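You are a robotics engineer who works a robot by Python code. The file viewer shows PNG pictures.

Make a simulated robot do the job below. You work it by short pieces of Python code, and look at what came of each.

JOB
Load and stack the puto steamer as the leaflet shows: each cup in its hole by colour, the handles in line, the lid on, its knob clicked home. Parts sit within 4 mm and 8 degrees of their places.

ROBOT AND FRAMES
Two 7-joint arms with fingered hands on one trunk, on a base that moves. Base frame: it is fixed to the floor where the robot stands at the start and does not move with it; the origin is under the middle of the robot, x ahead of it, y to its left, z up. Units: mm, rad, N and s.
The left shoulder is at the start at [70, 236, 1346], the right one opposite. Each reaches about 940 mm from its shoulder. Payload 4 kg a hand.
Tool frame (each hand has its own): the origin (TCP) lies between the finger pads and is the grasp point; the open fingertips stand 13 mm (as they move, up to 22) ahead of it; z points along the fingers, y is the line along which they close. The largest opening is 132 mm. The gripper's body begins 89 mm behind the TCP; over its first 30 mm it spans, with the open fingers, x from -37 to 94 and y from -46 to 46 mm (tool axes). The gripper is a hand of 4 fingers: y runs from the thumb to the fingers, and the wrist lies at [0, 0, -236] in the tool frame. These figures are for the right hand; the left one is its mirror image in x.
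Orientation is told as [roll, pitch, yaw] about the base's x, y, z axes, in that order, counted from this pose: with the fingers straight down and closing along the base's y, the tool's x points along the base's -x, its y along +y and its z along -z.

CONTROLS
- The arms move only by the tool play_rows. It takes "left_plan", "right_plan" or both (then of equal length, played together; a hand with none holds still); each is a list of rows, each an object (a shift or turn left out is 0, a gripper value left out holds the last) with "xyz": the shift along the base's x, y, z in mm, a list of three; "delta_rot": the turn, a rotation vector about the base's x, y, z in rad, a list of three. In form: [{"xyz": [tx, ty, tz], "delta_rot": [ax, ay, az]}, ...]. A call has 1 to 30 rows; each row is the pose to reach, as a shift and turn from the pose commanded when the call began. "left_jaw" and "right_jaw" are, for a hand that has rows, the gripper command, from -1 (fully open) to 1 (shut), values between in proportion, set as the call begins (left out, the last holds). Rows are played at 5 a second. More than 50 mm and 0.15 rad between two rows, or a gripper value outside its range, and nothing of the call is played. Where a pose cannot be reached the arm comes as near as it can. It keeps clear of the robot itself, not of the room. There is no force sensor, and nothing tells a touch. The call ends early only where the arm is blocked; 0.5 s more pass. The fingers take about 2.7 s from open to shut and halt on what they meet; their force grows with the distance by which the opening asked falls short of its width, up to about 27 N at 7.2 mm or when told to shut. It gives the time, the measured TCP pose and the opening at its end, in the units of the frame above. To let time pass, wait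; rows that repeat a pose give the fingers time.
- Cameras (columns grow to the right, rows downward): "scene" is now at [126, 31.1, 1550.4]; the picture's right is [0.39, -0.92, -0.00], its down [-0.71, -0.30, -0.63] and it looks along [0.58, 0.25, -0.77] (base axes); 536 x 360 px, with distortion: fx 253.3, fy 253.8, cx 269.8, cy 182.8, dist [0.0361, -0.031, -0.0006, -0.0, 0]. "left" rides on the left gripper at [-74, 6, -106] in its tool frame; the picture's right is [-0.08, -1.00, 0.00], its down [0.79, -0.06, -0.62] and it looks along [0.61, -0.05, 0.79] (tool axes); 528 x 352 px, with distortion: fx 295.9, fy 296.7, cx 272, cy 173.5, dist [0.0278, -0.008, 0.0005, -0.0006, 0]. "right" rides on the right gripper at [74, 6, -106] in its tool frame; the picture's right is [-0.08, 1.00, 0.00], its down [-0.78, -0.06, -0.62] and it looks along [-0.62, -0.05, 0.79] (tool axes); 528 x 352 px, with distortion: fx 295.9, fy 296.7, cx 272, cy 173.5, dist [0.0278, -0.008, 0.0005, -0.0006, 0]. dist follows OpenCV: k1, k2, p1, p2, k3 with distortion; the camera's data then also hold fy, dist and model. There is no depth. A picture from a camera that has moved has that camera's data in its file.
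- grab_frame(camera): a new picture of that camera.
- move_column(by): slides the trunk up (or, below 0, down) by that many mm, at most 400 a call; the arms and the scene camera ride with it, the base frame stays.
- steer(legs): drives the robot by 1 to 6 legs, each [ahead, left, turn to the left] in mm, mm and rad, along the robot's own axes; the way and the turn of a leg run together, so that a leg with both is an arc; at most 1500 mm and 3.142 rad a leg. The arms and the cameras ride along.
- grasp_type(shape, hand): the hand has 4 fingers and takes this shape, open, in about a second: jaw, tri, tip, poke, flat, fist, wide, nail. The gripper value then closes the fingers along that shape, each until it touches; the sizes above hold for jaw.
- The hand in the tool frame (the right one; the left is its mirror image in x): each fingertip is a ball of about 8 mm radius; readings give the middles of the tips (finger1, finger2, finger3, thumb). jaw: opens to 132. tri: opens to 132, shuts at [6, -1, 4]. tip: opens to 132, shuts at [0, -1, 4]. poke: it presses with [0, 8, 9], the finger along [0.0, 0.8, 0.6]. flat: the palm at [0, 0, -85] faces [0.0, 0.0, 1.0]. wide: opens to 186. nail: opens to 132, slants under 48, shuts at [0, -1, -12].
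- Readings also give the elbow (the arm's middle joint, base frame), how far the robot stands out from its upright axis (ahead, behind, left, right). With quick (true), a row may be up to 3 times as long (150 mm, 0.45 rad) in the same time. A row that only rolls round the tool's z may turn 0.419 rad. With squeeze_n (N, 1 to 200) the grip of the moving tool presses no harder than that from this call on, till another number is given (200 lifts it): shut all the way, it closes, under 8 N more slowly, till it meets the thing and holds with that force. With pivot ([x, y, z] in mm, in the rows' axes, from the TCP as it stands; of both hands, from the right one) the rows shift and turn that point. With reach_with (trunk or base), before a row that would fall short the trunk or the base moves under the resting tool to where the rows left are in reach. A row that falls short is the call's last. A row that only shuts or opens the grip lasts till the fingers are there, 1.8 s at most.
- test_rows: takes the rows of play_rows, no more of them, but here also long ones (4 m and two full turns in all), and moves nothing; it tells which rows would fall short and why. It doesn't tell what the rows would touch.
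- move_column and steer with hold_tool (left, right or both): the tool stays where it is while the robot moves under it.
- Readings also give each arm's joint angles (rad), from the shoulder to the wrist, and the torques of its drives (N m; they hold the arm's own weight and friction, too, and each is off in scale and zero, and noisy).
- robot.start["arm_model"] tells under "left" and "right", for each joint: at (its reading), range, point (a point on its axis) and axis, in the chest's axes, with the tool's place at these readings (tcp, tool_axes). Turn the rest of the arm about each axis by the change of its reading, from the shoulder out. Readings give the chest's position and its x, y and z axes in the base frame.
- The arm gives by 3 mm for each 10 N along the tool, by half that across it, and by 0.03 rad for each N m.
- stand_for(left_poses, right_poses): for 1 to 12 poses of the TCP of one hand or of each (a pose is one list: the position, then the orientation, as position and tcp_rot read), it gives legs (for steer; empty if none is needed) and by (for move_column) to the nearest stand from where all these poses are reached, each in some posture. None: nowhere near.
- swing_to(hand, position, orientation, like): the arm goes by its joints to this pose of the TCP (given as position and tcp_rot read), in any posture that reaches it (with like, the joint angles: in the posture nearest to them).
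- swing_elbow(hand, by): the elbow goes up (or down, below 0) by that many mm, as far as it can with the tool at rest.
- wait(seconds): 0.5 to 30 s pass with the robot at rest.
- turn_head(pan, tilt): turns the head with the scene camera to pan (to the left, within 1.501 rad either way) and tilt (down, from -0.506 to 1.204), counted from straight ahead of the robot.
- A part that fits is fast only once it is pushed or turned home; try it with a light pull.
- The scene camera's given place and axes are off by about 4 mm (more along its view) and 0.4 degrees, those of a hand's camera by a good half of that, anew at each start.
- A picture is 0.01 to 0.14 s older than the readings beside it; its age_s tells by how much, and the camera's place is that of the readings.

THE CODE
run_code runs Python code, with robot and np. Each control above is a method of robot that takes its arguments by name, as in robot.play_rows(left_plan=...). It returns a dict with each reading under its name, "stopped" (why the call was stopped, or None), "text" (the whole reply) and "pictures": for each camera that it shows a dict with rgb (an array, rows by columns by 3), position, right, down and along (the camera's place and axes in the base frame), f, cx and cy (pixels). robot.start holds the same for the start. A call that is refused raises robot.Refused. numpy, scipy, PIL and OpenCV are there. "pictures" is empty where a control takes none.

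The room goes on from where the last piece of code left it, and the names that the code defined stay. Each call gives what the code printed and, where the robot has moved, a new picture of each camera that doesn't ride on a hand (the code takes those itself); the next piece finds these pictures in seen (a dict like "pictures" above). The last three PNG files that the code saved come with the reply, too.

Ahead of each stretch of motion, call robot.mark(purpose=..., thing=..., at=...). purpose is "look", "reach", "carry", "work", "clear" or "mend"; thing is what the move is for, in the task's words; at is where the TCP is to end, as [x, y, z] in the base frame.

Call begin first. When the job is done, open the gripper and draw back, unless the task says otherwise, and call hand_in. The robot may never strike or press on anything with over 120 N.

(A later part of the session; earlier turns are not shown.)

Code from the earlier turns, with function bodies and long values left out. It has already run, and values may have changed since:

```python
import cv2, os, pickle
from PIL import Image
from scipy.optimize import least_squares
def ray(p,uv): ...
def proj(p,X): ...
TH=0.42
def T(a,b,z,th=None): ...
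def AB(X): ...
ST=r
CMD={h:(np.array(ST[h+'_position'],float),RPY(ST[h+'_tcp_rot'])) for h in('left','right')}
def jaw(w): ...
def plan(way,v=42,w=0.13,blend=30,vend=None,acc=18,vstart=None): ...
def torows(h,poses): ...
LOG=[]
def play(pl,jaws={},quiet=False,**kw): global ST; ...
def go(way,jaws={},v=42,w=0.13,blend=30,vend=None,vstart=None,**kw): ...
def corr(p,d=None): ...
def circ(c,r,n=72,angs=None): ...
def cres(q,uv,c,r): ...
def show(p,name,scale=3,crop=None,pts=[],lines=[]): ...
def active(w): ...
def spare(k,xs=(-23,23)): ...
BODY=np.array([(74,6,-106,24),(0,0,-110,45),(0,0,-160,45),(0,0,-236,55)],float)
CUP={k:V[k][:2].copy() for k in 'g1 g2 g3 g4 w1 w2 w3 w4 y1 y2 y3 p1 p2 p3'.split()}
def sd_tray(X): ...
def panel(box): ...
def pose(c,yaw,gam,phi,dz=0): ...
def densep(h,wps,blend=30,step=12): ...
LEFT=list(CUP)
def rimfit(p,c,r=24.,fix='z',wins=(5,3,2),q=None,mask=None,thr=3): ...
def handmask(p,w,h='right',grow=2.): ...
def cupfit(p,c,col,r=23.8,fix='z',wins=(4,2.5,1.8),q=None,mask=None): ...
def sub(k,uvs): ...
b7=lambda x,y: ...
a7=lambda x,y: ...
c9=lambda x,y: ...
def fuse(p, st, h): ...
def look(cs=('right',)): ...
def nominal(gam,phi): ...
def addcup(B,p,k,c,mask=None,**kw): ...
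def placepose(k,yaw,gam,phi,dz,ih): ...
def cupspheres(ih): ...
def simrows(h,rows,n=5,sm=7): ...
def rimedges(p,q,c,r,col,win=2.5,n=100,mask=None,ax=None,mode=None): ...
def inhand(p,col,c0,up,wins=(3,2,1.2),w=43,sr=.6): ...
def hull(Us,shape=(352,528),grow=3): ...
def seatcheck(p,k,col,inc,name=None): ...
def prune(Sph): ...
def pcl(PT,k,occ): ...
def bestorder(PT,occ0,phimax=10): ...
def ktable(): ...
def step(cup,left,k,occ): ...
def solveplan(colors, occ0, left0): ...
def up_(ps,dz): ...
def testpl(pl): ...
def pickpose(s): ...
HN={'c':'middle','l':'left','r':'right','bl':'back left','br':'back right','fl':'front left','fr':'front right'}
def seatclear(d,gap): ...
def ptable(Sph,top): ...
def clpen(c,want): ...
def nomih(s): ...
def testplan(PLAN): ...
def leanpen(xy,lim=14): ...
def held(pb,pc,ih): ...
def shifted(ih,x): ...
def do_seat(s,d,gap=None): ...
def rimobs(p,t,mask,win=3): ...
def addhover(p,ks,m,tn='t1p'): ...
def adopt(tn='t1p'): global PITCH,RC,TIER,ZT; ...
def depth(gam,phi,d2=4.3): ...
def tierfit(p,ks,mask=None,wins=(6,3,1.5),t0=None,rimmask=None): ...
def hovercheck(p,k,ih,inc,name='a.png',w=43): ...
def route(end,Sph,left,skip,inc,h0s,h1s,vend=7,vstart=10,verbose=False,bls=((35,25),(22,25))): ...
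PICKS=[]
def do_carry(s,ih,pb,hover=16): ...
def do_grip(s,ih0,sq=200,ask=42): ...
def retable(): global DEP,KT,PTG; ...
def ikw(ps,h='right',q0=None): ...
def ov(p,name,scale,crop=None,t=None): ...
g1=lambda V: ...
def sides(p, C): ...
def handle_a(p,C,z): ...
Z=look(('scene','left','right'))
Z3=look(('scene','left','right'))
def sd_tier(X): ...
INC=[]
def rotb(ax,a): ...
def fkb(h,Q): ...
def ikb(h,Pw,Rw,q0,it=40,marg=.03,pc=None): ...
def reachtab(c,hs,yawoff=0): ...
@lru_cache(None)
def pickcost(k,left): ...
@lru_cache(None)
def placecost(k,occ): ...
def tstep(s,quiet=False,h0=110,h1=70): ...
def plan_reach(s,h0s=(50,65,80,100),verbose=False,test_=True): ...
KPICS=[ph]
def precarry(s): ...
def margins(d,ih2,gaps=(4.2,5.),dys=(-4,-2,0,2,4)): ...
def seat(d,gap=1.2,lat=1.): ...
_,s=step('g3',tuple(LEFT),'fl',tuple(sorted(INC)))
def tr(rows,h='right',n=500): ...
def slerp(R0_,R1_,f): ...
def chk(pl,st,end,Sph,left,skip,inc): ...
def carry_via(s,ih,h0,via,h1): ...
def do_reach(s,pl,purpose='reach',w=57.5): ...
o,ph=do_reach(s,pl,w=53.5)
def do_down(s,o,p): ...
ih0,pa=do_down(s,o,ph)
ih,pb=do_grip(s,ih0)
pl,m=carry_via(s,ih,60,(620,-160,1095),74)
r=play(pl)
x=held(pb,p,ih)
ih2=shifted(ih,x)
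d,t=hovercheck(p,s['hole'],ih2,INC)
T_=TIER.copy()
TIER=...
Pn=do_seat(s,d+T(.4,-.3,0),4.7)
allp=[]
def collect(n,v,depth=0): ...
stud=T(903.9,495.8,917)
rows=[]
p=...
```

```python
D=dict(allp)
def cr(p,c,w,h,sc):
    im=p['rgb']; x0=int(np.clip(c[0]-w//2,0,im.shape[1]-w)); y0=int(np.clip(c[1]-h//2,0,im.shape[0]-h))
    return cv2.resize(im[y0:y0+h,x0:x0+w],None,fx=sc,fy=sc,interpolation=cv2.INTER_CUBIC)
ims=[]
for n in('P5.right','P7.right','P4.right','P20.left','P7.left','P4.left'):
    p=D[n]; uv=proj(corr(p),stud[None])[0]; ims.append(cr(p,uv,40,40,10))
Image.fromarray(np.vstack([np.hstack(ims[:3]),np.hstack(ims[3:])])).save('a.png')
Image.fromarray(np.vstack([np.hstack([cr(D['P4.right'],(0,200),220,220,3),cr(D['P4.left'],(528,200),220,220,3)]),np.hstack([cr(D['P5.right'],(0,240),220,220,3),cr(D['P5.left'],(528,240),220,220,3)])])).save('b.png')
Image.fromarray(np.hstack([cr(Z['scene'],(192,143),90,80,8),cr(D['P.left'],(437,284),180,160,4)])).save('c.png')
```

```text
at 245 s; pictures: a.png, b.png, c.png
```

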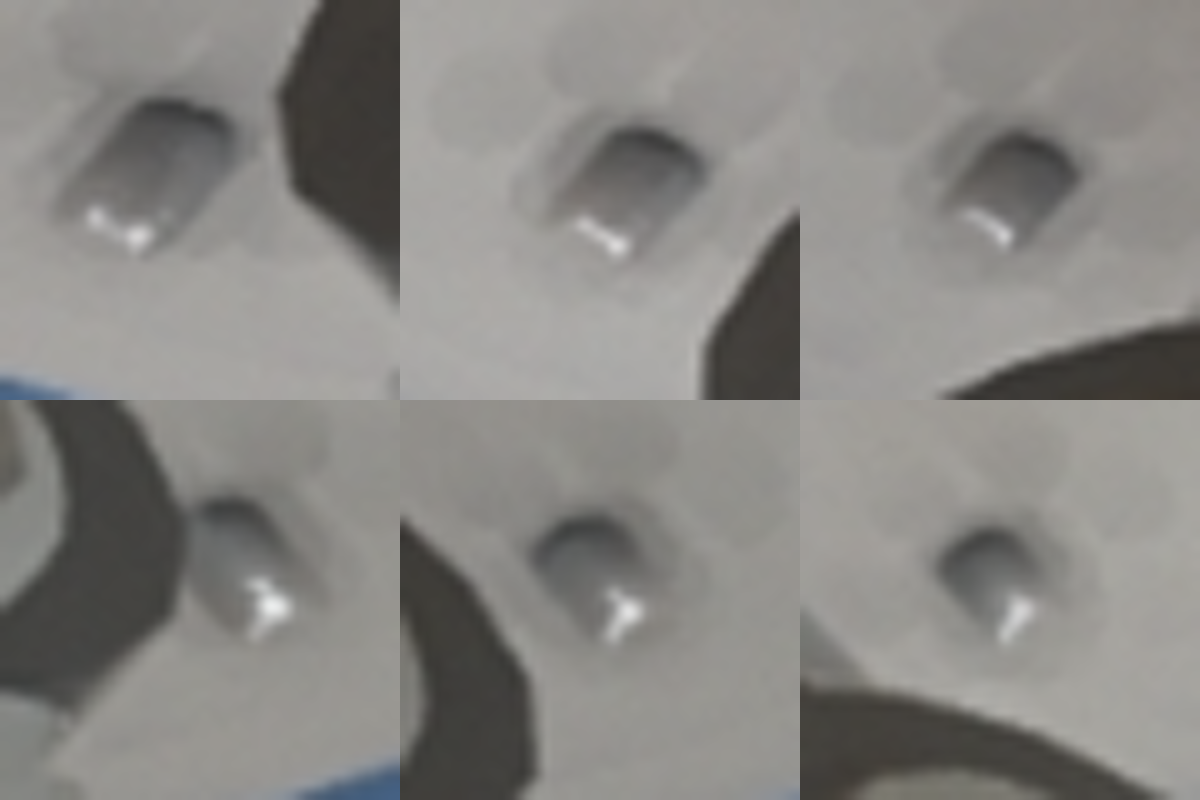

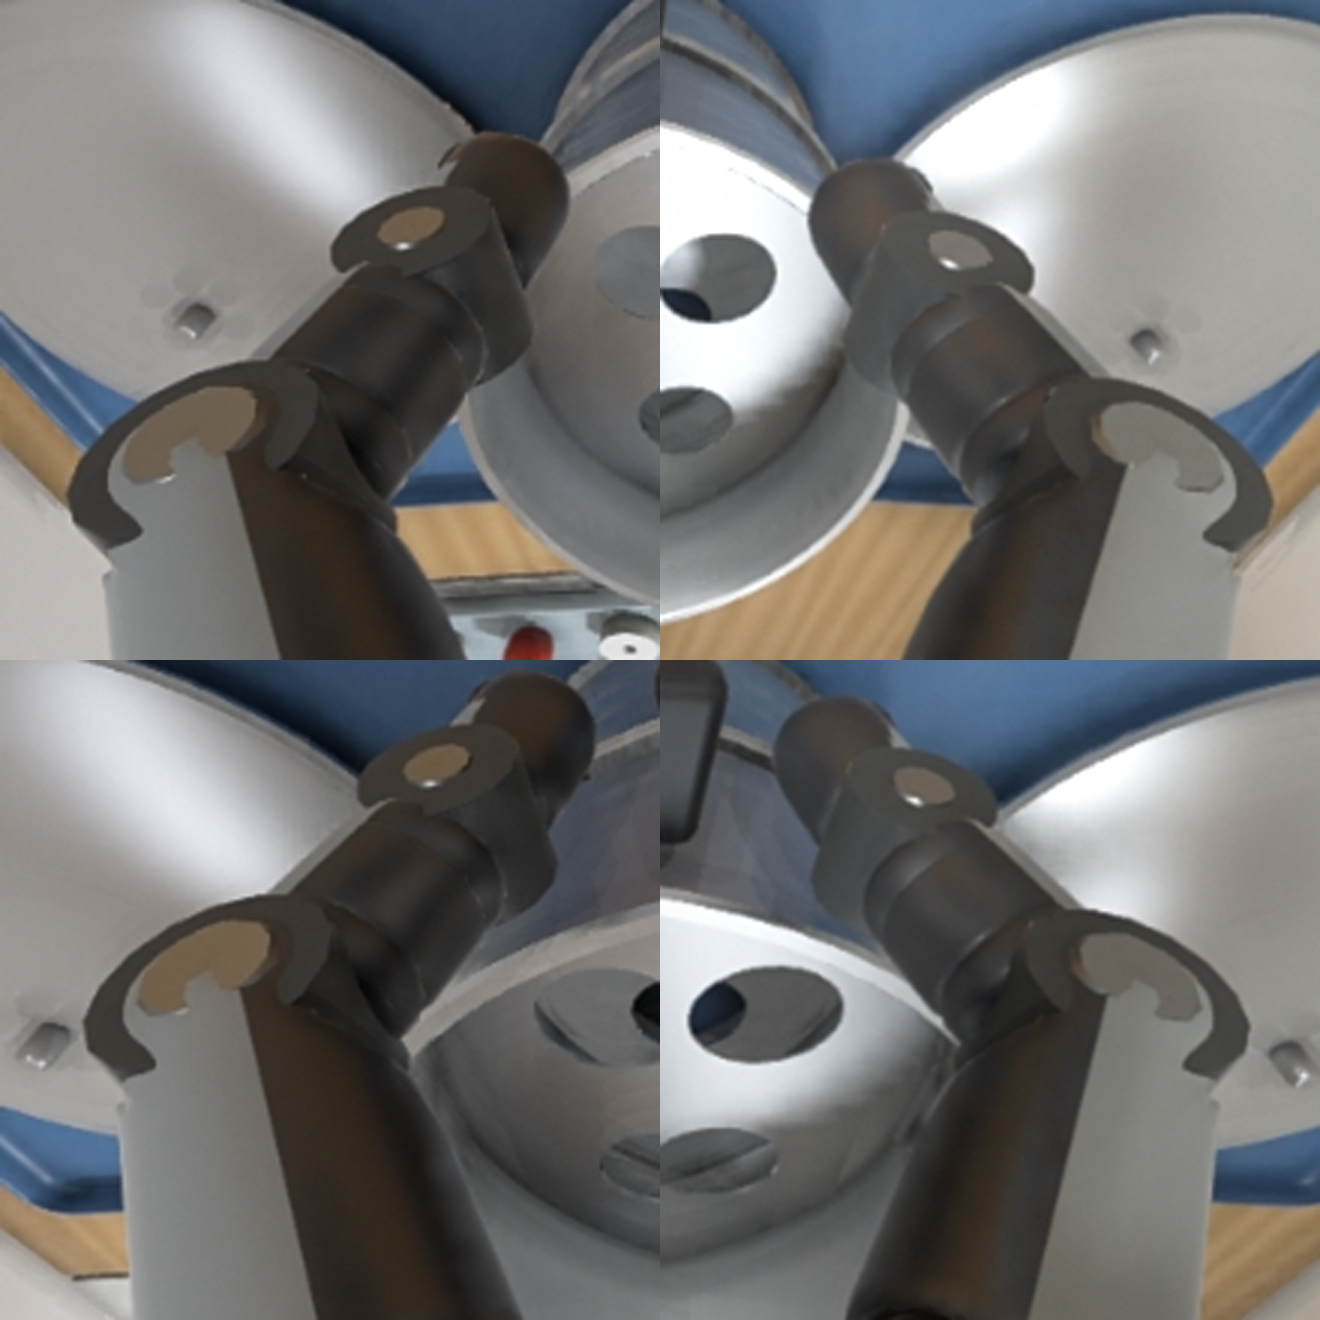

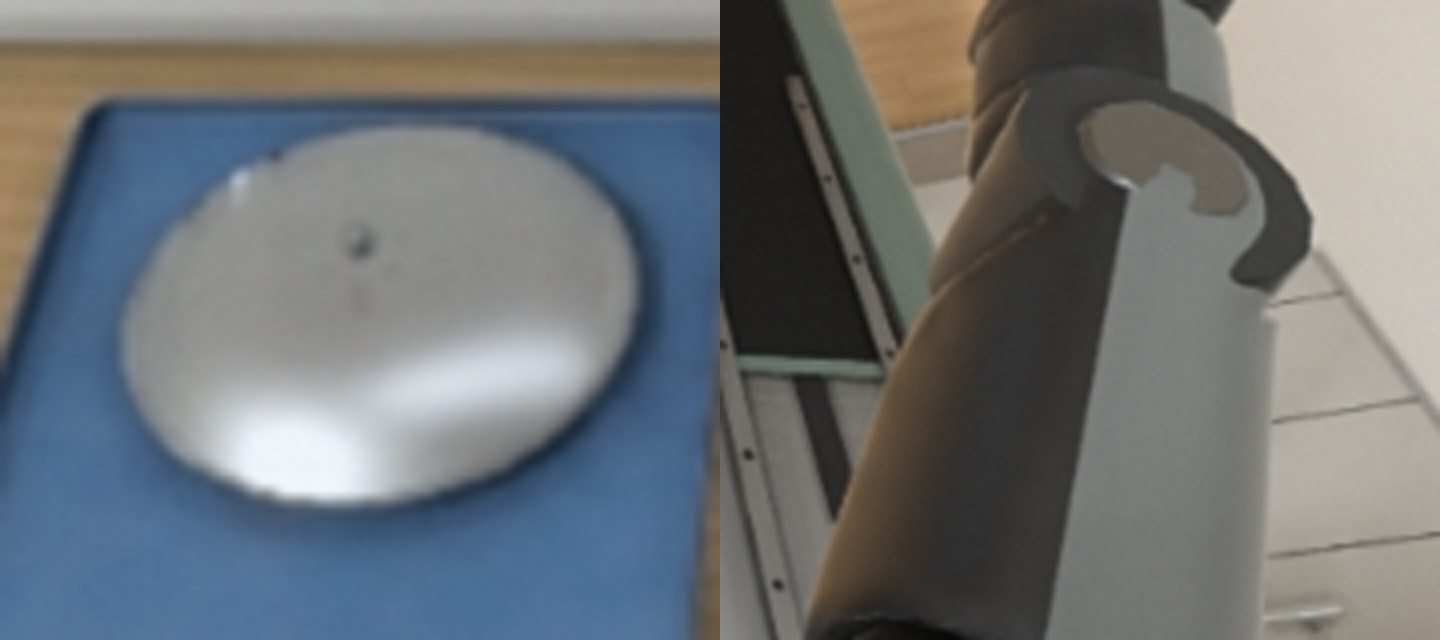

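```python
# stud: base arc (dark, near side) and top highlight
obs={'P5.right':((185,108),(115,228)),'P7.right':((655-400,140),(603-400,235)),'P4.right':((1032-800,143),(988-800,225)),'P20.left':((222,503-400),(268,608-400)),'P7.left':((575-400,528-400),(622-400,615-400)),'P4.left':((975-800,538-400),(1017-800,620-400))}
OB=[]
for n,(ba,to) in obs.items():
    p=D[n]; q=corr(p); uv=proj(q,stud[None])[0]; x0=int(np.clip(uv[0]-20,0,528-40)); y0=int(np.clip(uv[1]-20,0,352-40))
    f=lambda a:np.array([x0+(a[0]+.5)/10-.5,y0+(a[1]+.5)/10-.5]); OB.append((q,f(ba),f(to),p,(x0,y0)))
def res(x):
    a,b,z0,z1,r=x; o=[]
    for q,ba,to,_,_ in OB:
        u=np.array(q['position'])[:2]-T(a,b,0)[:2]; u/=np.linalg.norm(u); u=np.r_[u,0]
        o+=list(proj(q,(T(a,b,z0)+r*u)[None])[0]-ba)+list(proj(q,(T(a,b,z1)+(r-.5)*u)[None])[0]-to)
    return np.r_[o,(r-4.5)/.3]
sol=least_squares(res,[903.9,495.8,907,917,4.5]); print(sol.x,sol.fun.round(1))
a_,b_,z0,z1,r_=sol.x; ims=[]
for q,ba,to,p,(x0,y0) in OB:
    ims.append(show(p,None,10,(x0,y0,x0+40,y0+40),lines=[proj(q,circ(T(a_,b_,z),r_)) for z in(z0,z1+.4)]))
Image.fromarray(np.vstack([np.hstack(ims[:3]),np.hstack(ims[3:])])).save('a.png')
PLn=look(('left','right'))
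Image.fromarray(np.vstack([np.hstack([cr(PLn['left'],(172,152),70,60,9),cr(PLn['left'],(365,165),70,60,9)]),np.hstack([cr(ph,(195,152),70,60,9),cr(ph,(362,145),70,60,9)])])).save('b.png')
```

```text
[905.59 496.52 910.05 919.96   4.46] [ 0.2  1.5 -1.3 -0.1  0.2 -0.4 -1.3 -1.7  2.3  0.6  1.3 -0.8 -2.6  1.3  0.1  0.3 -0.  -0.   1.4 -0.7  0.8  0.3  1.7 -1.2 -0.1]
at 245 s; pictures: a.png, b.png
```

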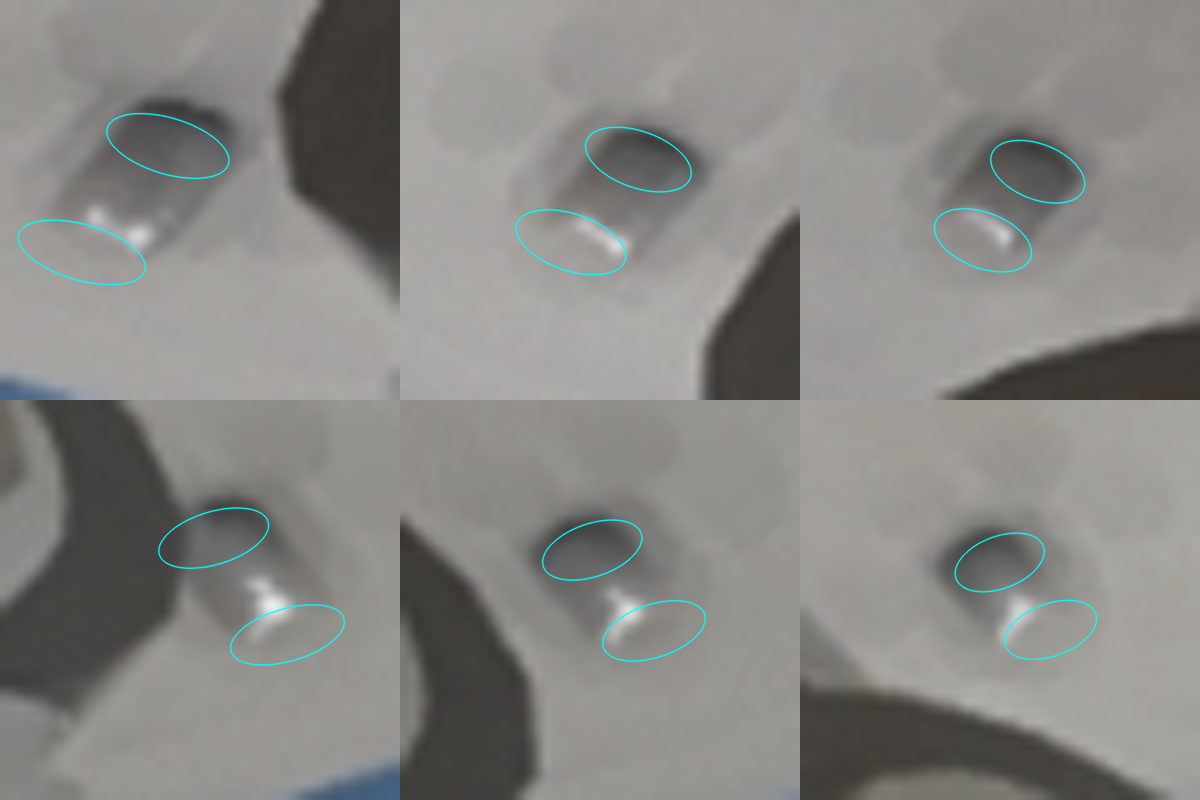

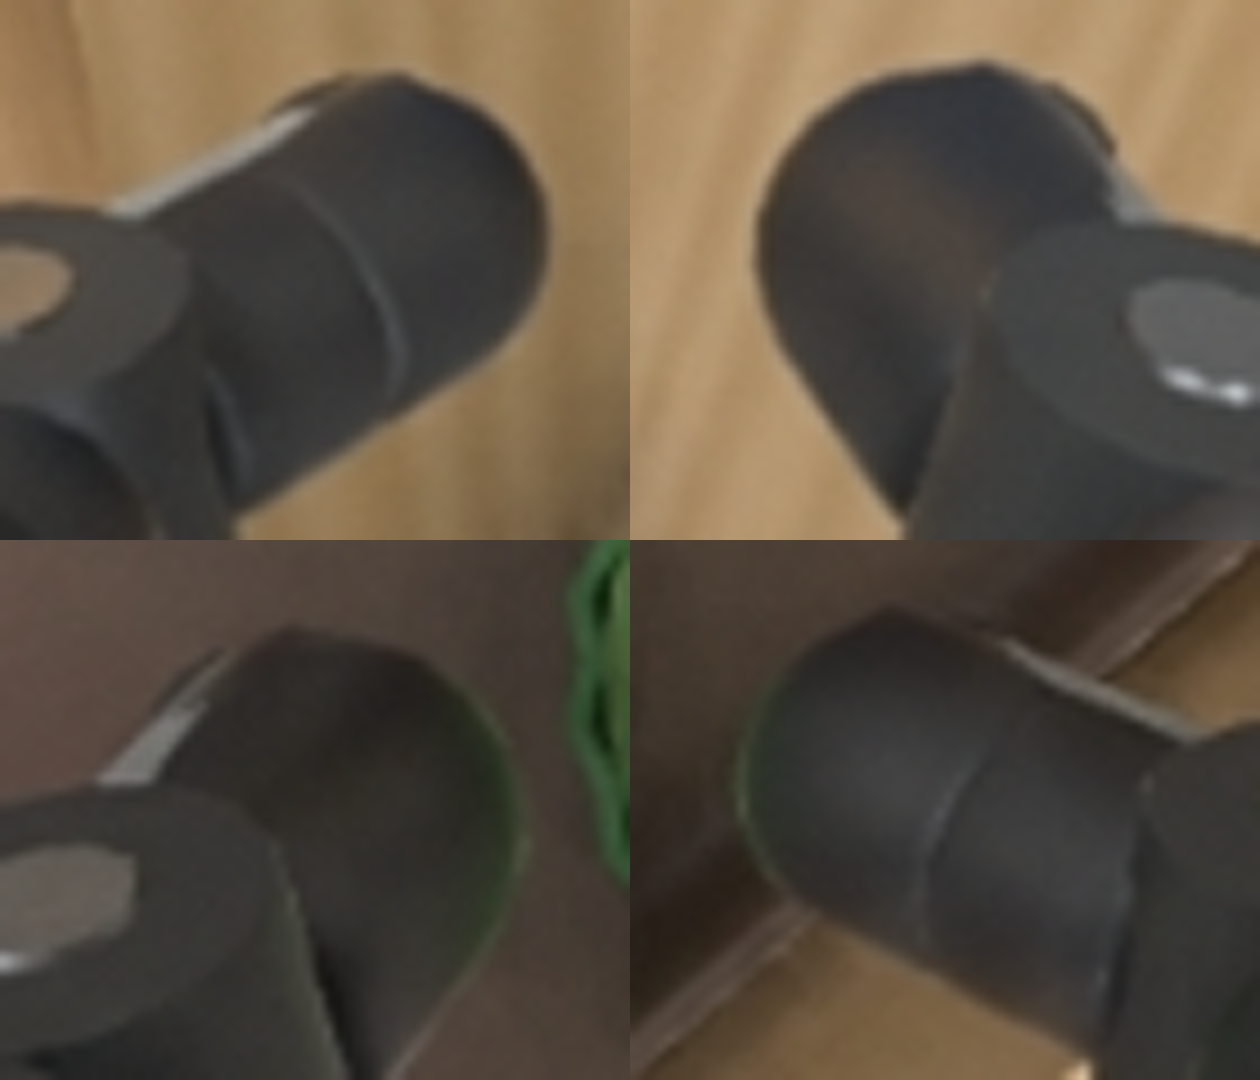

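```python
for i,(c,r_) in enumerate(LOG):
    if r_.get('left_opening',999)<60:
        print(i,round(r_['clock'],1),'L',r_['left_opening'],r_['left_fingertips'][1],r_['left_fingertips'][3],AB(np.array(r_['left_position'])).round(1),'cmd z',c['left'][0][2].round(1),'R',r_['right_opening'],r_['right_fingertips'][1],r_['right_fingertips'][3],r_['right_position'][2])
print([n for n,p in allp if n.endswith('.left')])
```

```text
2 14.8 L 43.4 [0.3, 28.4, 5.2] [0.0, -31.7, 3.1] [676.6 627.8 962.8] cmd z 963.5 R 42.8 [-0.7, 28.1, 5.4] [0.9, -30.9, 2.8] 963.2
3 16.0 L 43.4 [0.3, 28.4, 5.2] [0.0, -31.7, 3.1] [ 676.9  627.2 1004.6] cmd z 1003.5 R 42.8 [-0.7, 28.1, 5.4] [0.9, -30.9, 2.8] 1002.9
4 20.4 L 43.3 [0.3, 28.4, 5.2] [-1.1, -30.9, 3.0] [ 671.7  180.1 1012.6] cmd z 1011.5 R 42.7 [-0.7, 28.1, 5.4] [0.9, -30.9, 2.8] 1013.0
5 21.7 L 43.3 [0.3, 28.4, 5.2] [-1.1, -30.9, 3.0] [673.7 177.7 982.7] cmd z 980.7 R 42.3 [-0.7, 28.1, 5.4] [0.9, -30.9, 2.8] 982.4
51 128.0 L 43.0 [0.2, 28.3, 5.5] [-0.3, -32.2, 3.0] [675.7 627.6 912.8] cmd z 912.4 R 42.6 [0.2, 28.7, 5.3] [-0.6, -31.4, 2.3] 911.7
52 133.5 L 42.8 [0.2, 28.3, 5.5] [0.6, -31.5, 2.4] [ 673.   178.5 1064.3] cmd z 1062.9 R 42.4 [0.2, 28.7, 5.3] [-0.6, -31.4, 2.3] 1063.3
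53 134.7 L 42.8 [0.2, 28.3, 5.5] [0.6, -31.5, 2.4] [ 671.9  176.9 1035.3] cmd z 1033.7 R 42.4 [0.2, 28.7, 5.3] [-0.6, -31.4, 2.3] 1035.5
54 135.6 L 38.2 [0.1, 24.5, 4.2] [-0.4, -29.4, 3.4] [ 673.8  178.8 1036.2] cmd z 1034.3 R 38.3 [0.2, 24.5, 4.3] [-0.7, -28.8, 2.7] 1035.8
['P.left', 'P2.left', 'P3.left', 'P4.left', 'Pn.left', 'P5.left', 'P6.left', 'P7.left', 'P8.left', 'P9.left', 'P10.left', 'P11.left', 'Pc.left', 'Pd.left', 'Pe.left', 'Pf.left', 'Pg.left', 'P20.left', 'P21.left', 'P22.left', 'P23.left', 'Z.left', 'Z2.left', 'Z3.left']
at 245 s; pictures: none, as the robot has not moved
```

```python
ns=['P5.left','P6.left','P7.left','P8.left','P9.left','P20.left','P21.left','P22.left','P23.left','Z.left','Z2.left','Z3.left']
ims=[]
for n in ns:
    im=cr(D[n],(275,160),160,100,3).copy(); cv2.putText(im,n+' %.0f'%(D[n]['position'][2]),(5,20),0,.6,(255,255,0),2); 
    for y in range(0,300,50): cv2.line(im,(225,y),(255,y),(0,255,255),1)
    ims.append(im)
Image.fromarray(np.vstack([np.hstack(ims[i:i+3]) for i in range(0,12,3)])).save('a.png')
```

```text
at 245 s; pictures: a.png
```

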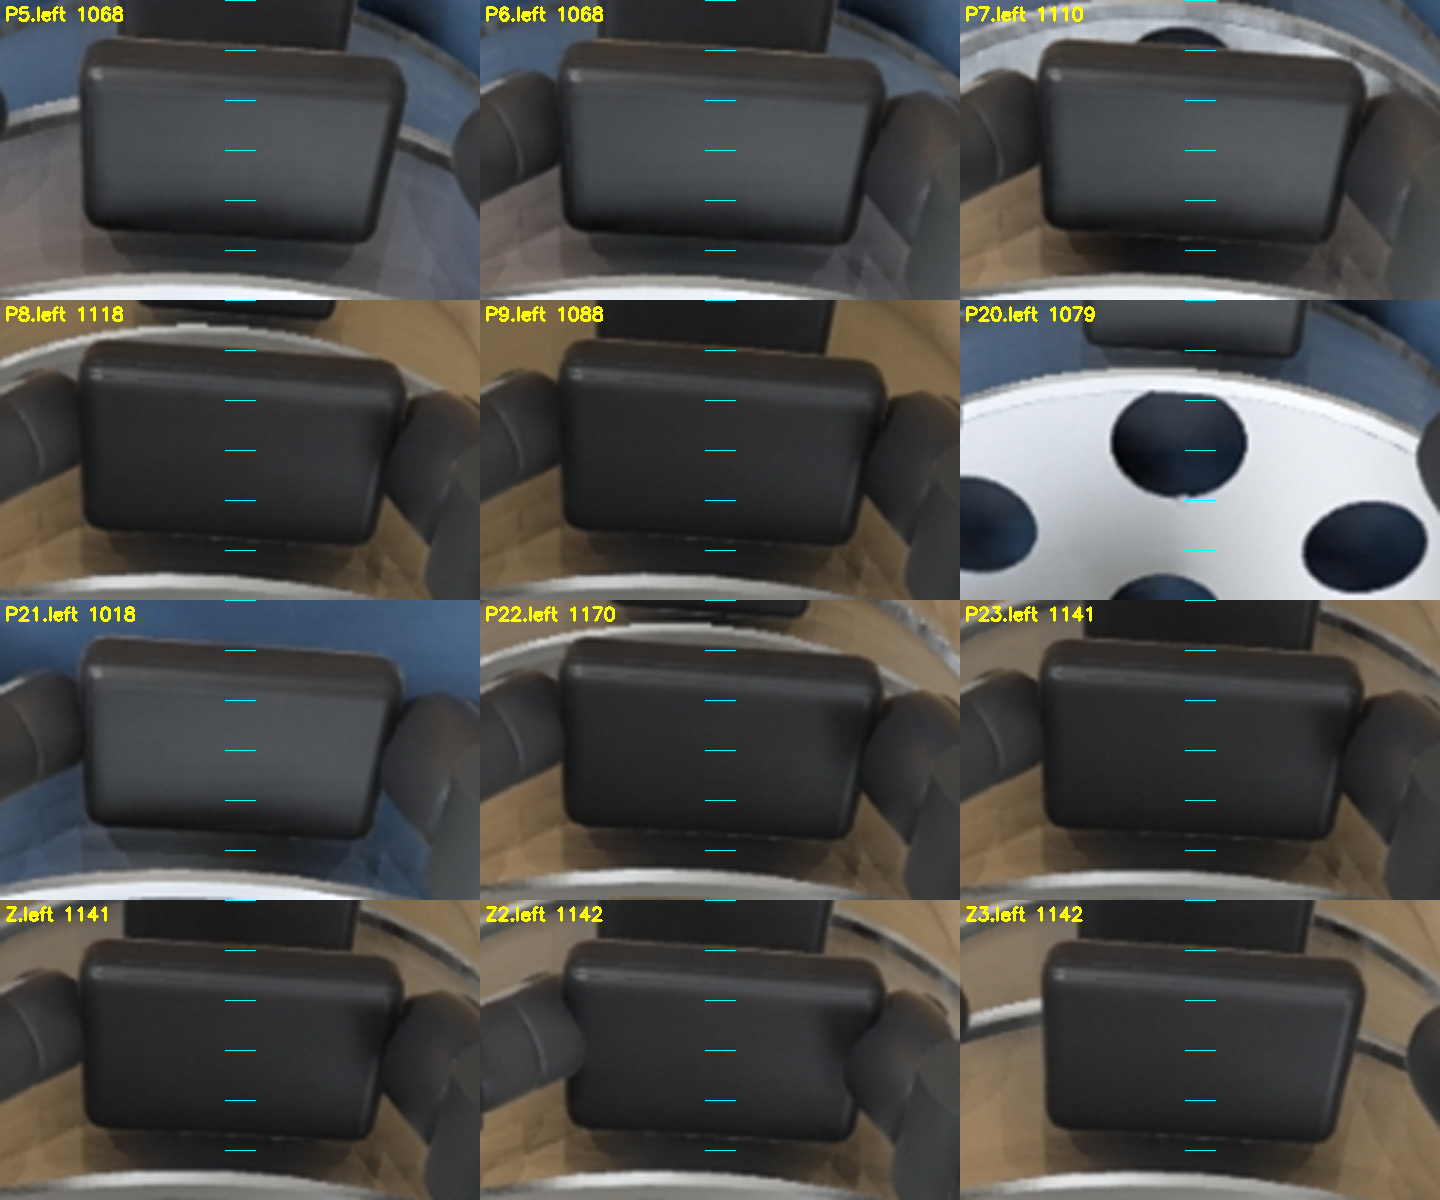

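```python
kn=T(633.5,-376.3,880); ims=[]; KV=[]
for p in KPICS+[x[1] for x in PICKS[:3]]:
    q=corr(p); v=kn-np.array(q['position']); uv=proj(q,kn[None])[0]
    if 25<uv[0]<503 and 25<uv[1]<330 and v@np.array(q['along'])>0:
        x0=int(np.clip(uv[0]-50,0,428)); y0=int(np.clip(uv[1]-50,0,252)); KV.append((p,q,x0,y0))
        im=p['rgb'][y0:y0+100,x0:x0+100].astype(float); im=np.clip(255*(im/130)**.7,0,255).astype(np.uint8)
        ims.append(cv2.resize(im,None,fx=4,fy=4,interpolation=cv2.INTER_CUBIC)); print(len(ims)-1,round(np.linalg.norm(v)),round(np.degrees(np.arcsin(-v[2]/np.linalg.norm(v)))))
while len(ims)%4: ims.append(0*ims[0])
Image.fromarray(np.vstack([np.hstack(ims[i:i+4]) for i in range(0,len(ims),4)])).save('a.png')
```

```text
0 187 69
1 159 65
2 193 65
3 164 61
4 235 41
5 217 34
6 203 56
7 177 49
8 177 78
9 206 55
at 245 s; pictures: a.png
```

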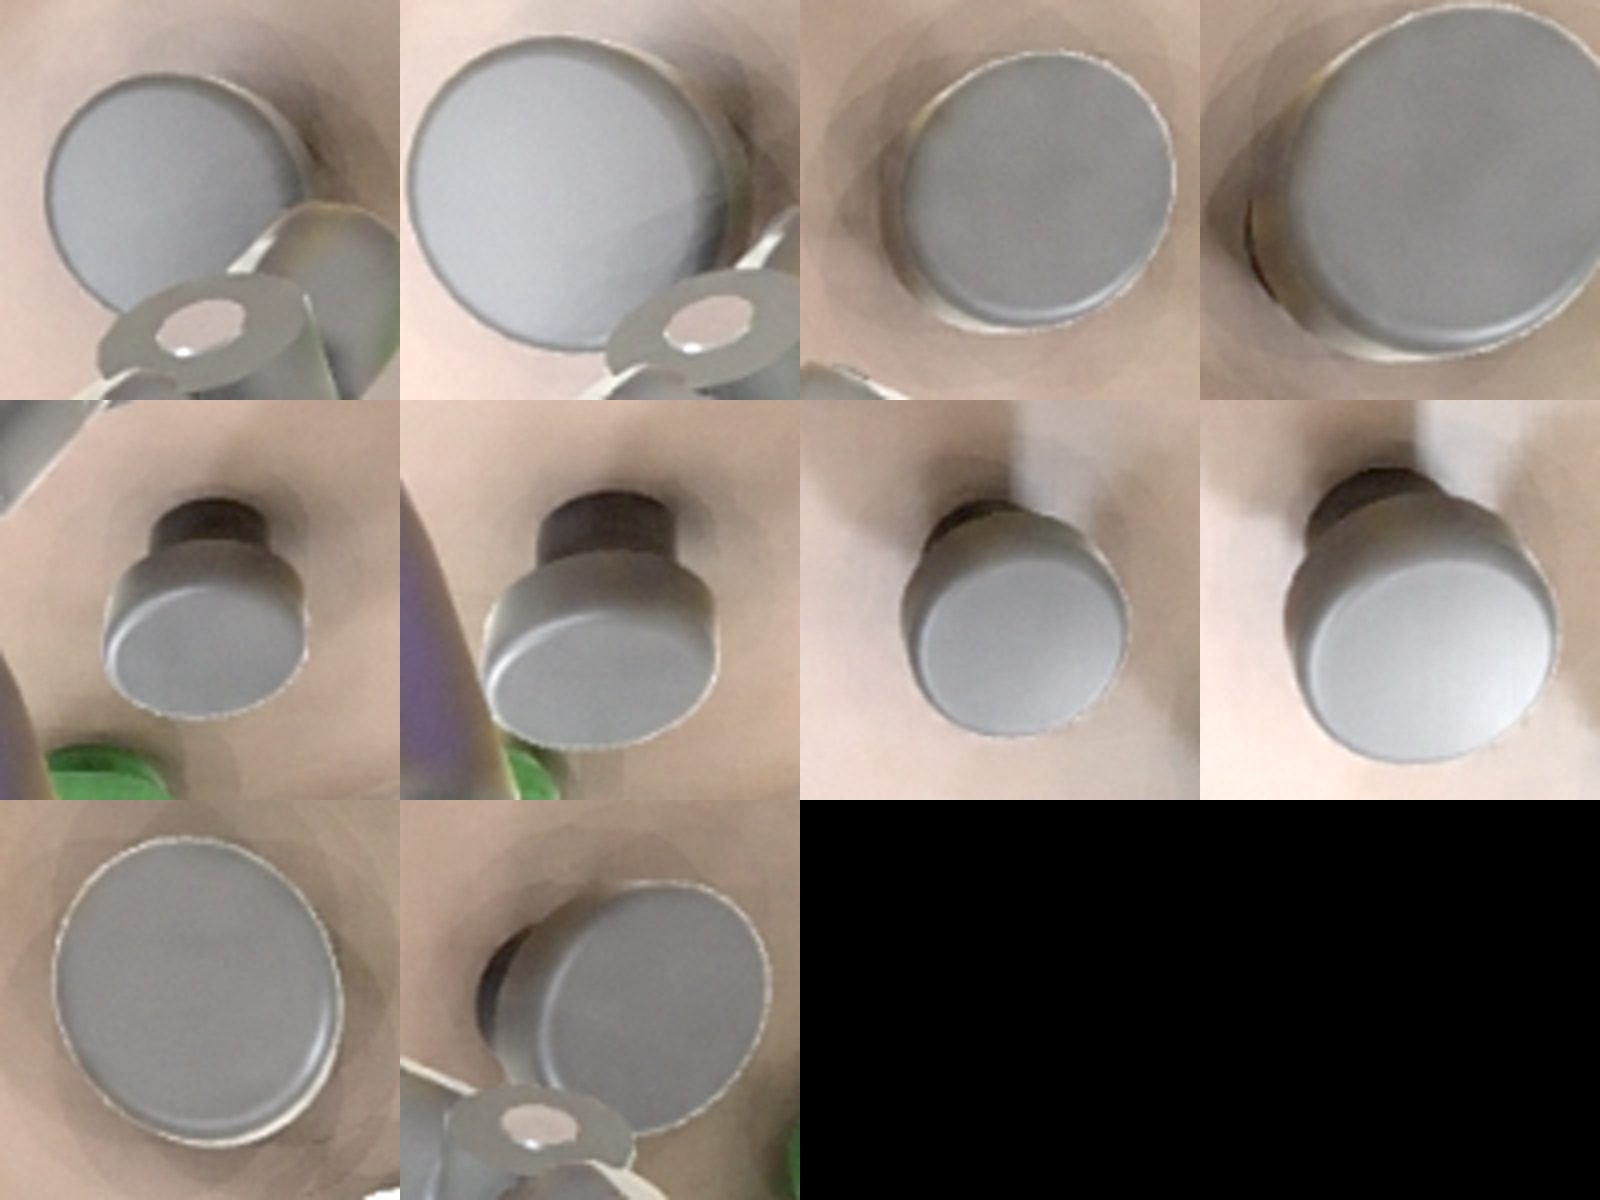

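```python
SIL={5:([(540,530),(560,503),(610,491),(655,500),(676,530),(678,555),(538,555)],[(500,592),(487,620),(485,680),(500,720),(540,742),(590,748),(650,737),(700,705),(719,660),(716,610),(700,578),(570,553),(620,549),(660,555)]),
4:([(152,535),(170,508),(212,497),(250,507),(270,535)],[(118,575),(107,610),(104,660),(130,703),(185,718),(250,705),(295,672),(308,635),(304,590),(285,560),(180,541),(220,539)]),
7:([(1310,520),(1335,483),(1385,467),(1430,477)],[(1290,590),(1285,620),(1300,695),(1345,750),(1405,764),(1480,745),(1540,695),(1558,640),(1545,575),(1510,522),(1470,499)]),
9:([(530,928),(492,960),(477,1000),(490,1040)],[(590,892),(650,881),(720,890),(760,935),(771,985),(750,1060),(700,1112),(650,1133)]),
8:([],[(185,836),(110,860),(65,920),(55,975),(75,1060),(130,1120),(215,1146),(300,1115),(343,1020),(320,920),(260,858)]),
2:([],[(1050,51),(1130,80),(1174,170),(1150,260),(1080,320),(1000,333),(920,305),(880,220),(905,130),(960,75)])}
def sd_rcyl(X,c,up,r,h0,h1,f):
    Y=X-c; z=Y@up; rr=np.linalg.norm(Y-z[...,None]*up,axis=-1)
    dr=rr-(r-f); dz=abs(z-(h0+h1)/2)-((h1-h0)/2-f)
    return np.hypot(np.maximum(dr,0),np.maximum(dz,0))+np.minimum(np.maximum(dr,dz),0)-f
def raymin(o,dirs,c,fn,span=40):
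    t0=(dirs@(c-o))[:,None]+np.linspace(-span,span,int(span*10)+1)[None]; return fn(o+dirs[:,None]*t0[...,None]).min(1)
def dirs_(q,uv):
    d=np.array([ray(q,u) for u in uv]) if np.ndim(ray(q,uv[0]))==1 else ray(q,uv)
    d=np.array(d).reshape(-1,3); return d/np.linalg.norm(d,axis=1)[:,None]
KO=[]
for i,(ne,he) in SIL.items():
    p,q,x0,y0=KV[i]; f=lambda L:np.array([[x0+(u-400*(i%4)+.5)/4-.5,y0+(v-400*(i//4)+.5)/4-.5] for u,v in L])
    KO.append((np.array(q['position']),dirs_(q,f(ne)) if ne else None,dirs_(q,f(he))))
UZ=np.array([0,0,1.])
def res(x):
    a,b,zt,rh,hh,f,rn,ht=x[:8]; o=[]
    for j,(pos,dn,dh) in enumerate(KO):
        c=T(a,b,zt)+x[8+3*j:11+3*j]
        o+=list(raymin(pos,dh,c,lambda X:sd_rcyl(X,c,UZ,rh,-hh,0,f))/.2)
        if dn is not None: o+=list(raymin(pos,dn,c,lambda X:sd_rcyl(X,c,UZ,rn,-ht,0,.5),50)/.2)
    return np.r_[o,x[8:]/.8,(f-2)/.7]
sol=least_squares(res,np.r_[633.5,-376,890,18,12,2,11,24,np.zeros(18)],diff_step=None,x_scale=1); print(sol.x[:8],sol.x[8:].round(1),sol.fun.std())
print(np.sqrt(np.diag(np.linalg.inv(sol.jac.T@sol.jac)))[:8])
```

```text
[ 632.86 -376.21  891.65   17.96   12.55    2.54   11.49   28.07] [ 0.3 -0.2  0.1 -0.3 -0.5 -0.6 -0.6 -0.  -0.4  0.  -0.5  0.1 -0.1  1.   0.6  0.5  0.2  0.3] 0.9642094380291348
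[0.46 0.35 0.68 0.08 0.48 0.44 0.09 0.26]
at 245 s; pictures: none, as the robot has not moved
```

```python
KNOB=dict(c=np.array([632.9,-376.2,891.65]),rh=17.96,hh=12.55,f=2.54,rn=11.5,ht=28.07)
def blueedge(p,c,r,angs,win=8):
    q=corr(p); im=p['rgb'].astype(np.float32); bl=im[...,2]-im[...,0]; out=[]
    for an in np.radians(angs):
        u=np.array([np.cos(an+TH),np.sin(an+TH),0]); X=c+np.outer(r+np.array([0,1.]),u); uv=proj(q,X); dv=uv[1]-uv[0]
        tv=proj(q,(c+r*np.array([np.cos(an+TH+.01),np.sin(an+TH+.01),0]))[None])[0]-uv[0]; nv=np.array([tv[1],-tv[0]]); nv/=np.linalg.norm(nv); nv*=np.sign(nv@dv)
        ts=np.arange(-win,win,.25); P_=uv[0]+np.outer(ts,nv)
        if (P_<1).any() or (P_[:,0]>im.shape[1]-2).any() or (P_[:,1]>im.shape[0]-2).any(): continue
        sm=lambda I:cv2.remap(I,P_[:,0].astype(np.float32)[None],P_[:,1].astype(np.float32)[None],cv2.INTER_LINEAR)[0]
        R_=sm(im[...,0].copy()); b_=sm(bl)
        if b_[-4:].mean()<15 or R_[:4].mean()<90: continue
        g=-np.gradient(R_); i=g.argmax(); 
        if 2<i<len(g)-3: w=np.maximum(g[i-2:i+3],0); out.append((P_[i-2:i+3]*w[:,None]).sum(0)/w.sum())
    return np.array(out)
LV=[D['P4.left'],D['P4.right'],D['P5.left'],D['P5.right'],D['P7.left'],D['P7.right'],Z['scene'],Z3['scene']]
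x=np.array([905,496,878,111.])
for it,win in enumerate((8,4)):
    EE=[blueedge(p,T(*x[:3]),x[3],np.arange(-180,180,4),win if p['cam']!='scene' else 3) for p in LV]
    sol=least_squares(lambda x:np.concatenate([cres(corr(p),e,T(*x[:3]),x[3]) for p,e in zip(LV,EE) if len(e)>3]),x,loss='soft_l1',f_scale=.5); x=sol.x; print(x,[len(e) for e in EE],np.median(abs(sol.fun)))
ims=[show(p,None,2,pts=[e],lines=[proj(corr(p),circ(T(*x[:3]),x[3]))]) for p,e in zip(LV[:2],EE[:2])]
Image.fromarray(np.vstack(ims)).save('a.png'); show(LV[6],'b.png',8,(147,105,237,185),pts=[EE[6]],lines=[proj(corr(LV[6]),circ(T(*x[:3]),x[3]))]);
```

```text
[903.55 495.88 878.98 111.51] [22, 25, 13, 14, 21, 23, 89, 89] 0.4504932894169373
[903.68 495.81 879.02 111.47] [25, 27, 11, 15, 23, 22, 88, 89] 0.4566329883186445
at 245 s; pictures: a.png, b.png
```

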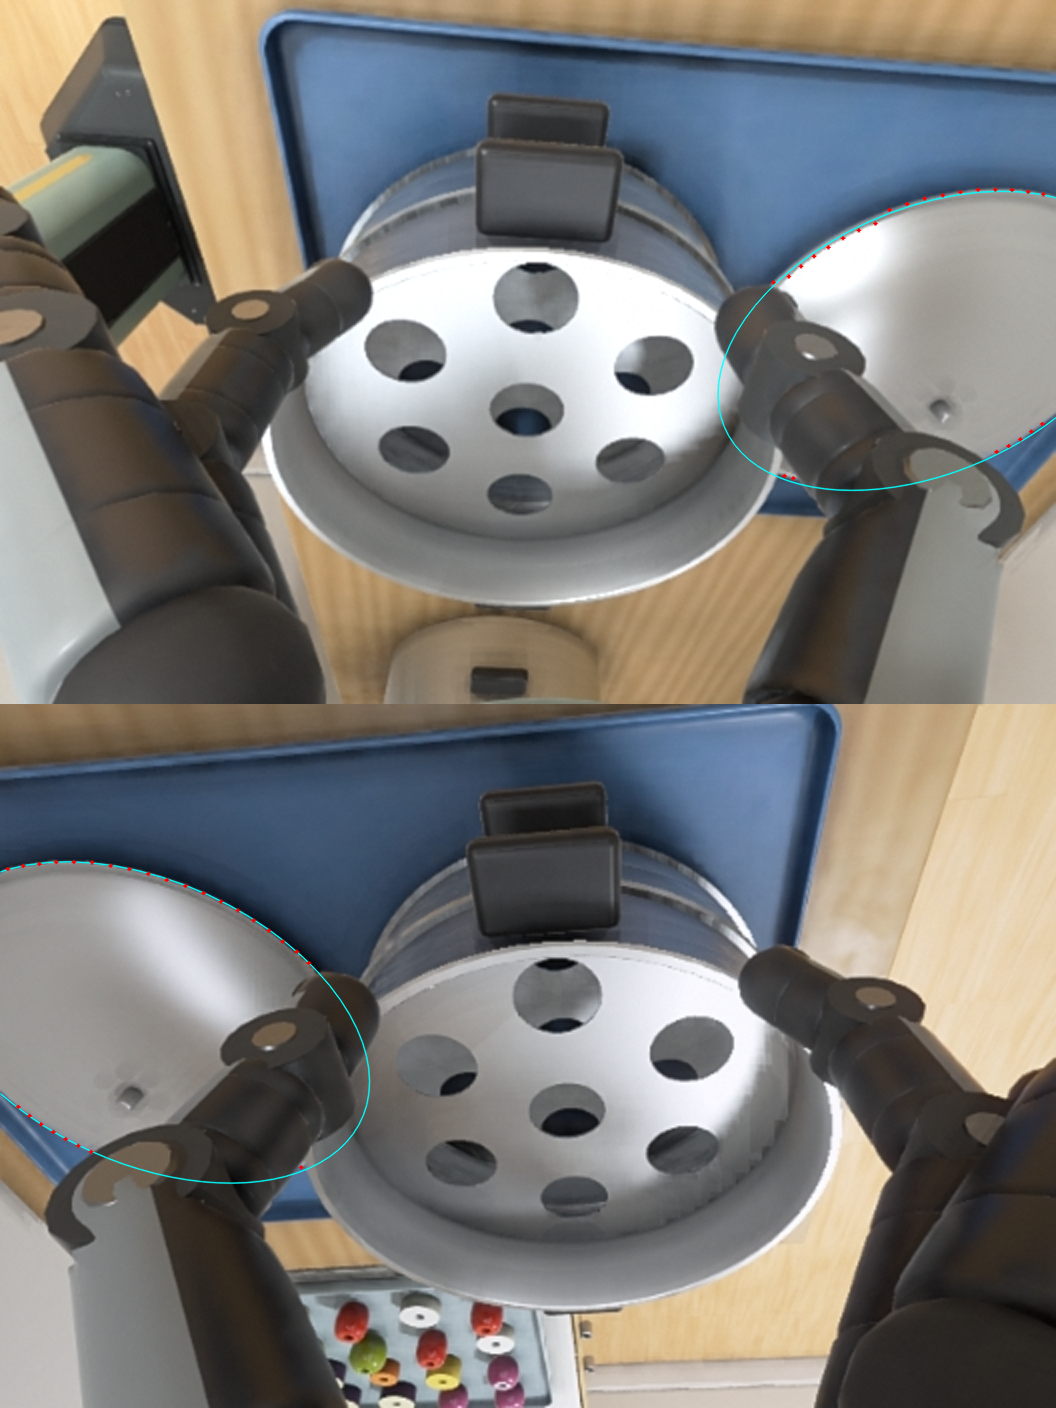

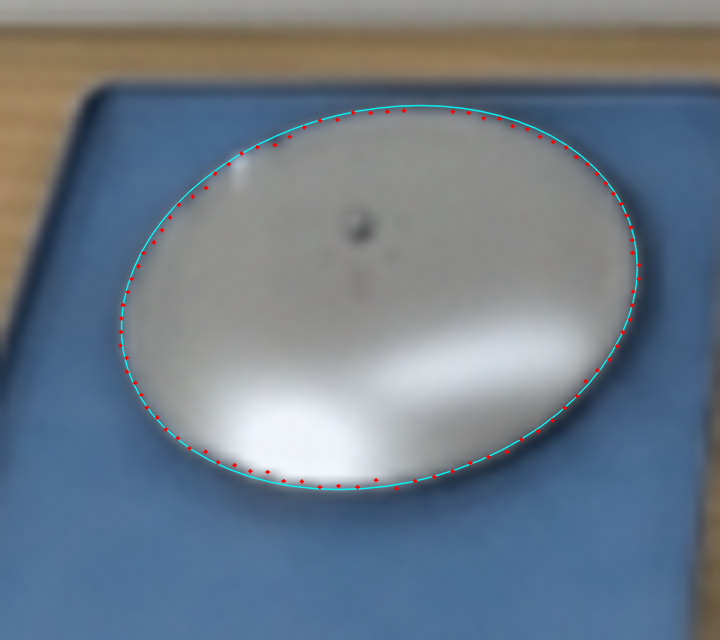

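```python
LID=np.array([903.9,495.9]); DOME=908.7
def lidpose(c,z,gam=20,phi=3,yaw=0): return pose(np.r_[c,z],yaw,gam,phi)
for g_ in(12,16,20,25):
    gp=lidpose(LID,DOME+7,g_); rows=[up_(gp,30),gp,up_(gp,25),lidpose([770,370],DOME+7+205,g_),lidpose(TIER[:2],DOME+7+205,g_),lidpose(TIER[:2],DOME+7+171,g_)]
    print(g_); Q=np.array(ST['left_joint angles'])[None]
    for x in rows:
        Q,e=ikb('left',x[0][None],x[1][None],Q,it=25,marg=.03); print('   ',Q[0].round(2),e.round(1))
    kp=pose(KNOB['c']-[0,0,5.5],110,0,2)
    r=robot.test_rows(left_plan=torows('left',rows),right_plan=torows('right',[up_(CMD['right'],70),up_(kp,30),kp,kp]+[pose([700,-235,1130],100,0,2)]*2)); print(r['text'].split('\n')[0][:500])
kp=pose(KNOB['c']-[0,0,5.5],110,0,2)
tr([up_(CMD['right'],70),up_(kp,30),kp,up_(kp,60),pose([700,-235,1130],100,0,2),pose(np.r_[TIER[:2],1150],135,0,2),pose(np.r_[TIER[:2],1090],135,0,2)]);
```

```text
12
    [ 1.73  0.24 -2.54  0.94 -0.72  0.43 -2.21] [0.]
    [ 1.66  0.22 -2.54  0.88 -0.69  0.42 -2.22] [0.]
    [ 1.71  0.24 -2.53  0.93 -0.72  0.43 -2.22] [0.]
    [ 2.19  0.33 -2.27  1.69 -1.03  0.31 -1.84] [0.]
    [ 1.98 -0.37 -1.83  1.2  -1.38  0.29 -1.58] [0.]
    [ 1.89 -0.37 -1.82  1.19 -1.39  0.2  -1.58] [0.]
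every row is in reach
16
    [ 1.76  0.29 -2.54  1.06 -0.66  0.31 -2.17] [0.]
    [ 1.69  0.27 -2.54  1.01 -0.63  0.3  -2.17] [0.]
    [ 1.75  0.29 -2.53  1.05 -0.66  0.31 -2.17] [0.]
    [ 2.22  0.34 -2.3   1.76 -0.98  0.23 -1.78] [0.]
    [ 2.04 -0.37 -1.88  1.29 -1.31  0.27 -1.48] [0.]
    [ 1.93 -0.37 -1.86  1.28 -1.33  0.17 -1.49] [0.]
every row is in reach
20
    [ 1.79  0.33 -2.53  1.16 -0.62  0.19 -2.13] [0.]
    [ 1.72  0.31 -2.54  1.11 -0.59  0.18 -2.14] [0.]
    [ 1.77  0.33 -2.53  1.15 -0.61  0.19 -2.14] [0.]
    [ 2.24  0.35 -2.31  1.83 -0.95  0.14 -1.74] [0.]
    [ 2.05 -0.37 -1.88  1.36 -1.3   0.2  -1.42] [0.]
    [ 1.94 -0.37 -1.86  1.34 -1.34  0.09 -1.43] [0.]
every row is in reach
25
    [ 1.8   0.37 -2.53  1.26 -0.57  0.05 -2.11] [0.]
    [ 1.73  0.35 -2.54  1.21 -0.53  0.03 -2.12] [0.]
    [ 1.79  0.37 -2.53  1.26 -0.56  0.04 -2.11] [0.]
    [ 2.25  0.37 -2.31  1.91 -0.94  0.01 -1.69] [0.]
    [ 2.03 -0.37 -1.84  1.41 -1.34  0.08 -1.36] [0.]
    [ 1.91 -0.37 -1.83  1.39 -1.39 -0.04 -1.38] [0.]
every row is in reach
every row is in reach
at 245 s; pictures: scene
```

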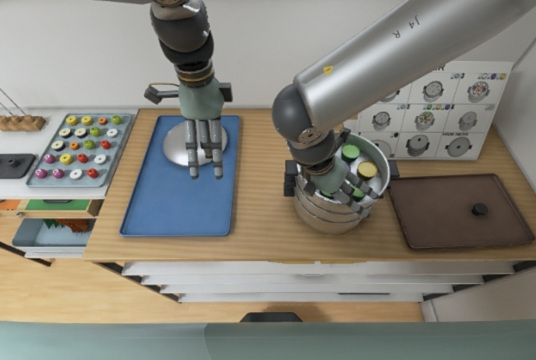

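```python
GL=16
KY=110; kp=pose(KNOB['c']-[0,0,5.5],KY,0,2)
KN=KNOB['c'].copy()
Sph=np.vstack([active(53.5),spare(102),BODY])
pl=route(up_(kp,32),Sph,[],None,INC,(50,65,80,100),(20,40,70,100,130),vend=12)
hv=lidpose(LID,DOME+7+30,GL)
pL=plan({'left':[up_(hv,30),hv]},blend=20,vend=10)['left']; print(len(pL),len(pl['right']))
n=max(len(pL),len(pl['right'])); pl['left']=(pL+[pL[-1]]*n)[:n]; pl['right']=(pl['right']+[pl['right'][-1]]*n)[:n]
wr=np.array([AB(p_+R_@[0,0,-236]) for p_,R_ in pl['left']]); print(wr.round())
assert testpl(pl)
robot.mark(purpose='reach',thing='lid, by its stud',at=list(lidpose(LID,DOME+7,GL)[0]))
r=play(pl,{'left':jaw(26)})
L1=look(('left','right','scene')); q=corr(L1['left'])
show(L1['left'],'a.png',3,lines=[proj(q,circ(T(*LID,z),4.5)) for z in(DOME,DOME+10)]+[proj(q,circ(T(*LID,879),111.5))])
q=corr(L1['right']); show(L1['right'],'b.png',3,lines=[proj(q,circ(T(*KN[:2],KN[2]-2),17.96))]); print(r['left_fingertips'])
```

```text
route 19 rows (100, 70, (35, 25)) clear start 0.4 end 8.0
16 19
[[ 677.  352. 1372.]
 [ 688.  357. 1362.]
 [ 702.  365. 1349.]
 [ 716.  373. 1336.]
 [ 729.  382. 1323.]
 [ 742.  391. 1309.]
 [ 755.  401. 1296.]
 [ 767.  412. 1282.]
 [ 780.  424. 1268.]
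 [ 793.  436. 1254.]
 [ 806.  449. 1240.]
 [ 819.  463. 1226.]
 [ 830.  475. 1214.]
 [ 836.  482. 1201.]
 [ 838.  484. 1184.]
 [ 838.  484. 1176.]
 [ 838.  484. 1176.]
 [ 838.  484. 1176.]
 [ 838.  484. 1176.]]
right abz [ 632.43 -377.27  920.4 ] err [-0.42 -1.05 -1.95] rot err [-3.  1. -1.] open 52.5
left abz [902.63 495.84 949.3 ] err [-0.11 -0.04 -0.44] rot err [2. 5. 2.] open 27.3
t 250.3 stopped None chest [ 172.29  224.67 1351.1 ]
[[-23.2, 101.6, -11.6], [0.0, 19.4, 5.1], [23.4, 100.7, -12.5], [-0.2, -22.6, 4.1]]
at 250 s; pictures: scene, a.png, b.png
```

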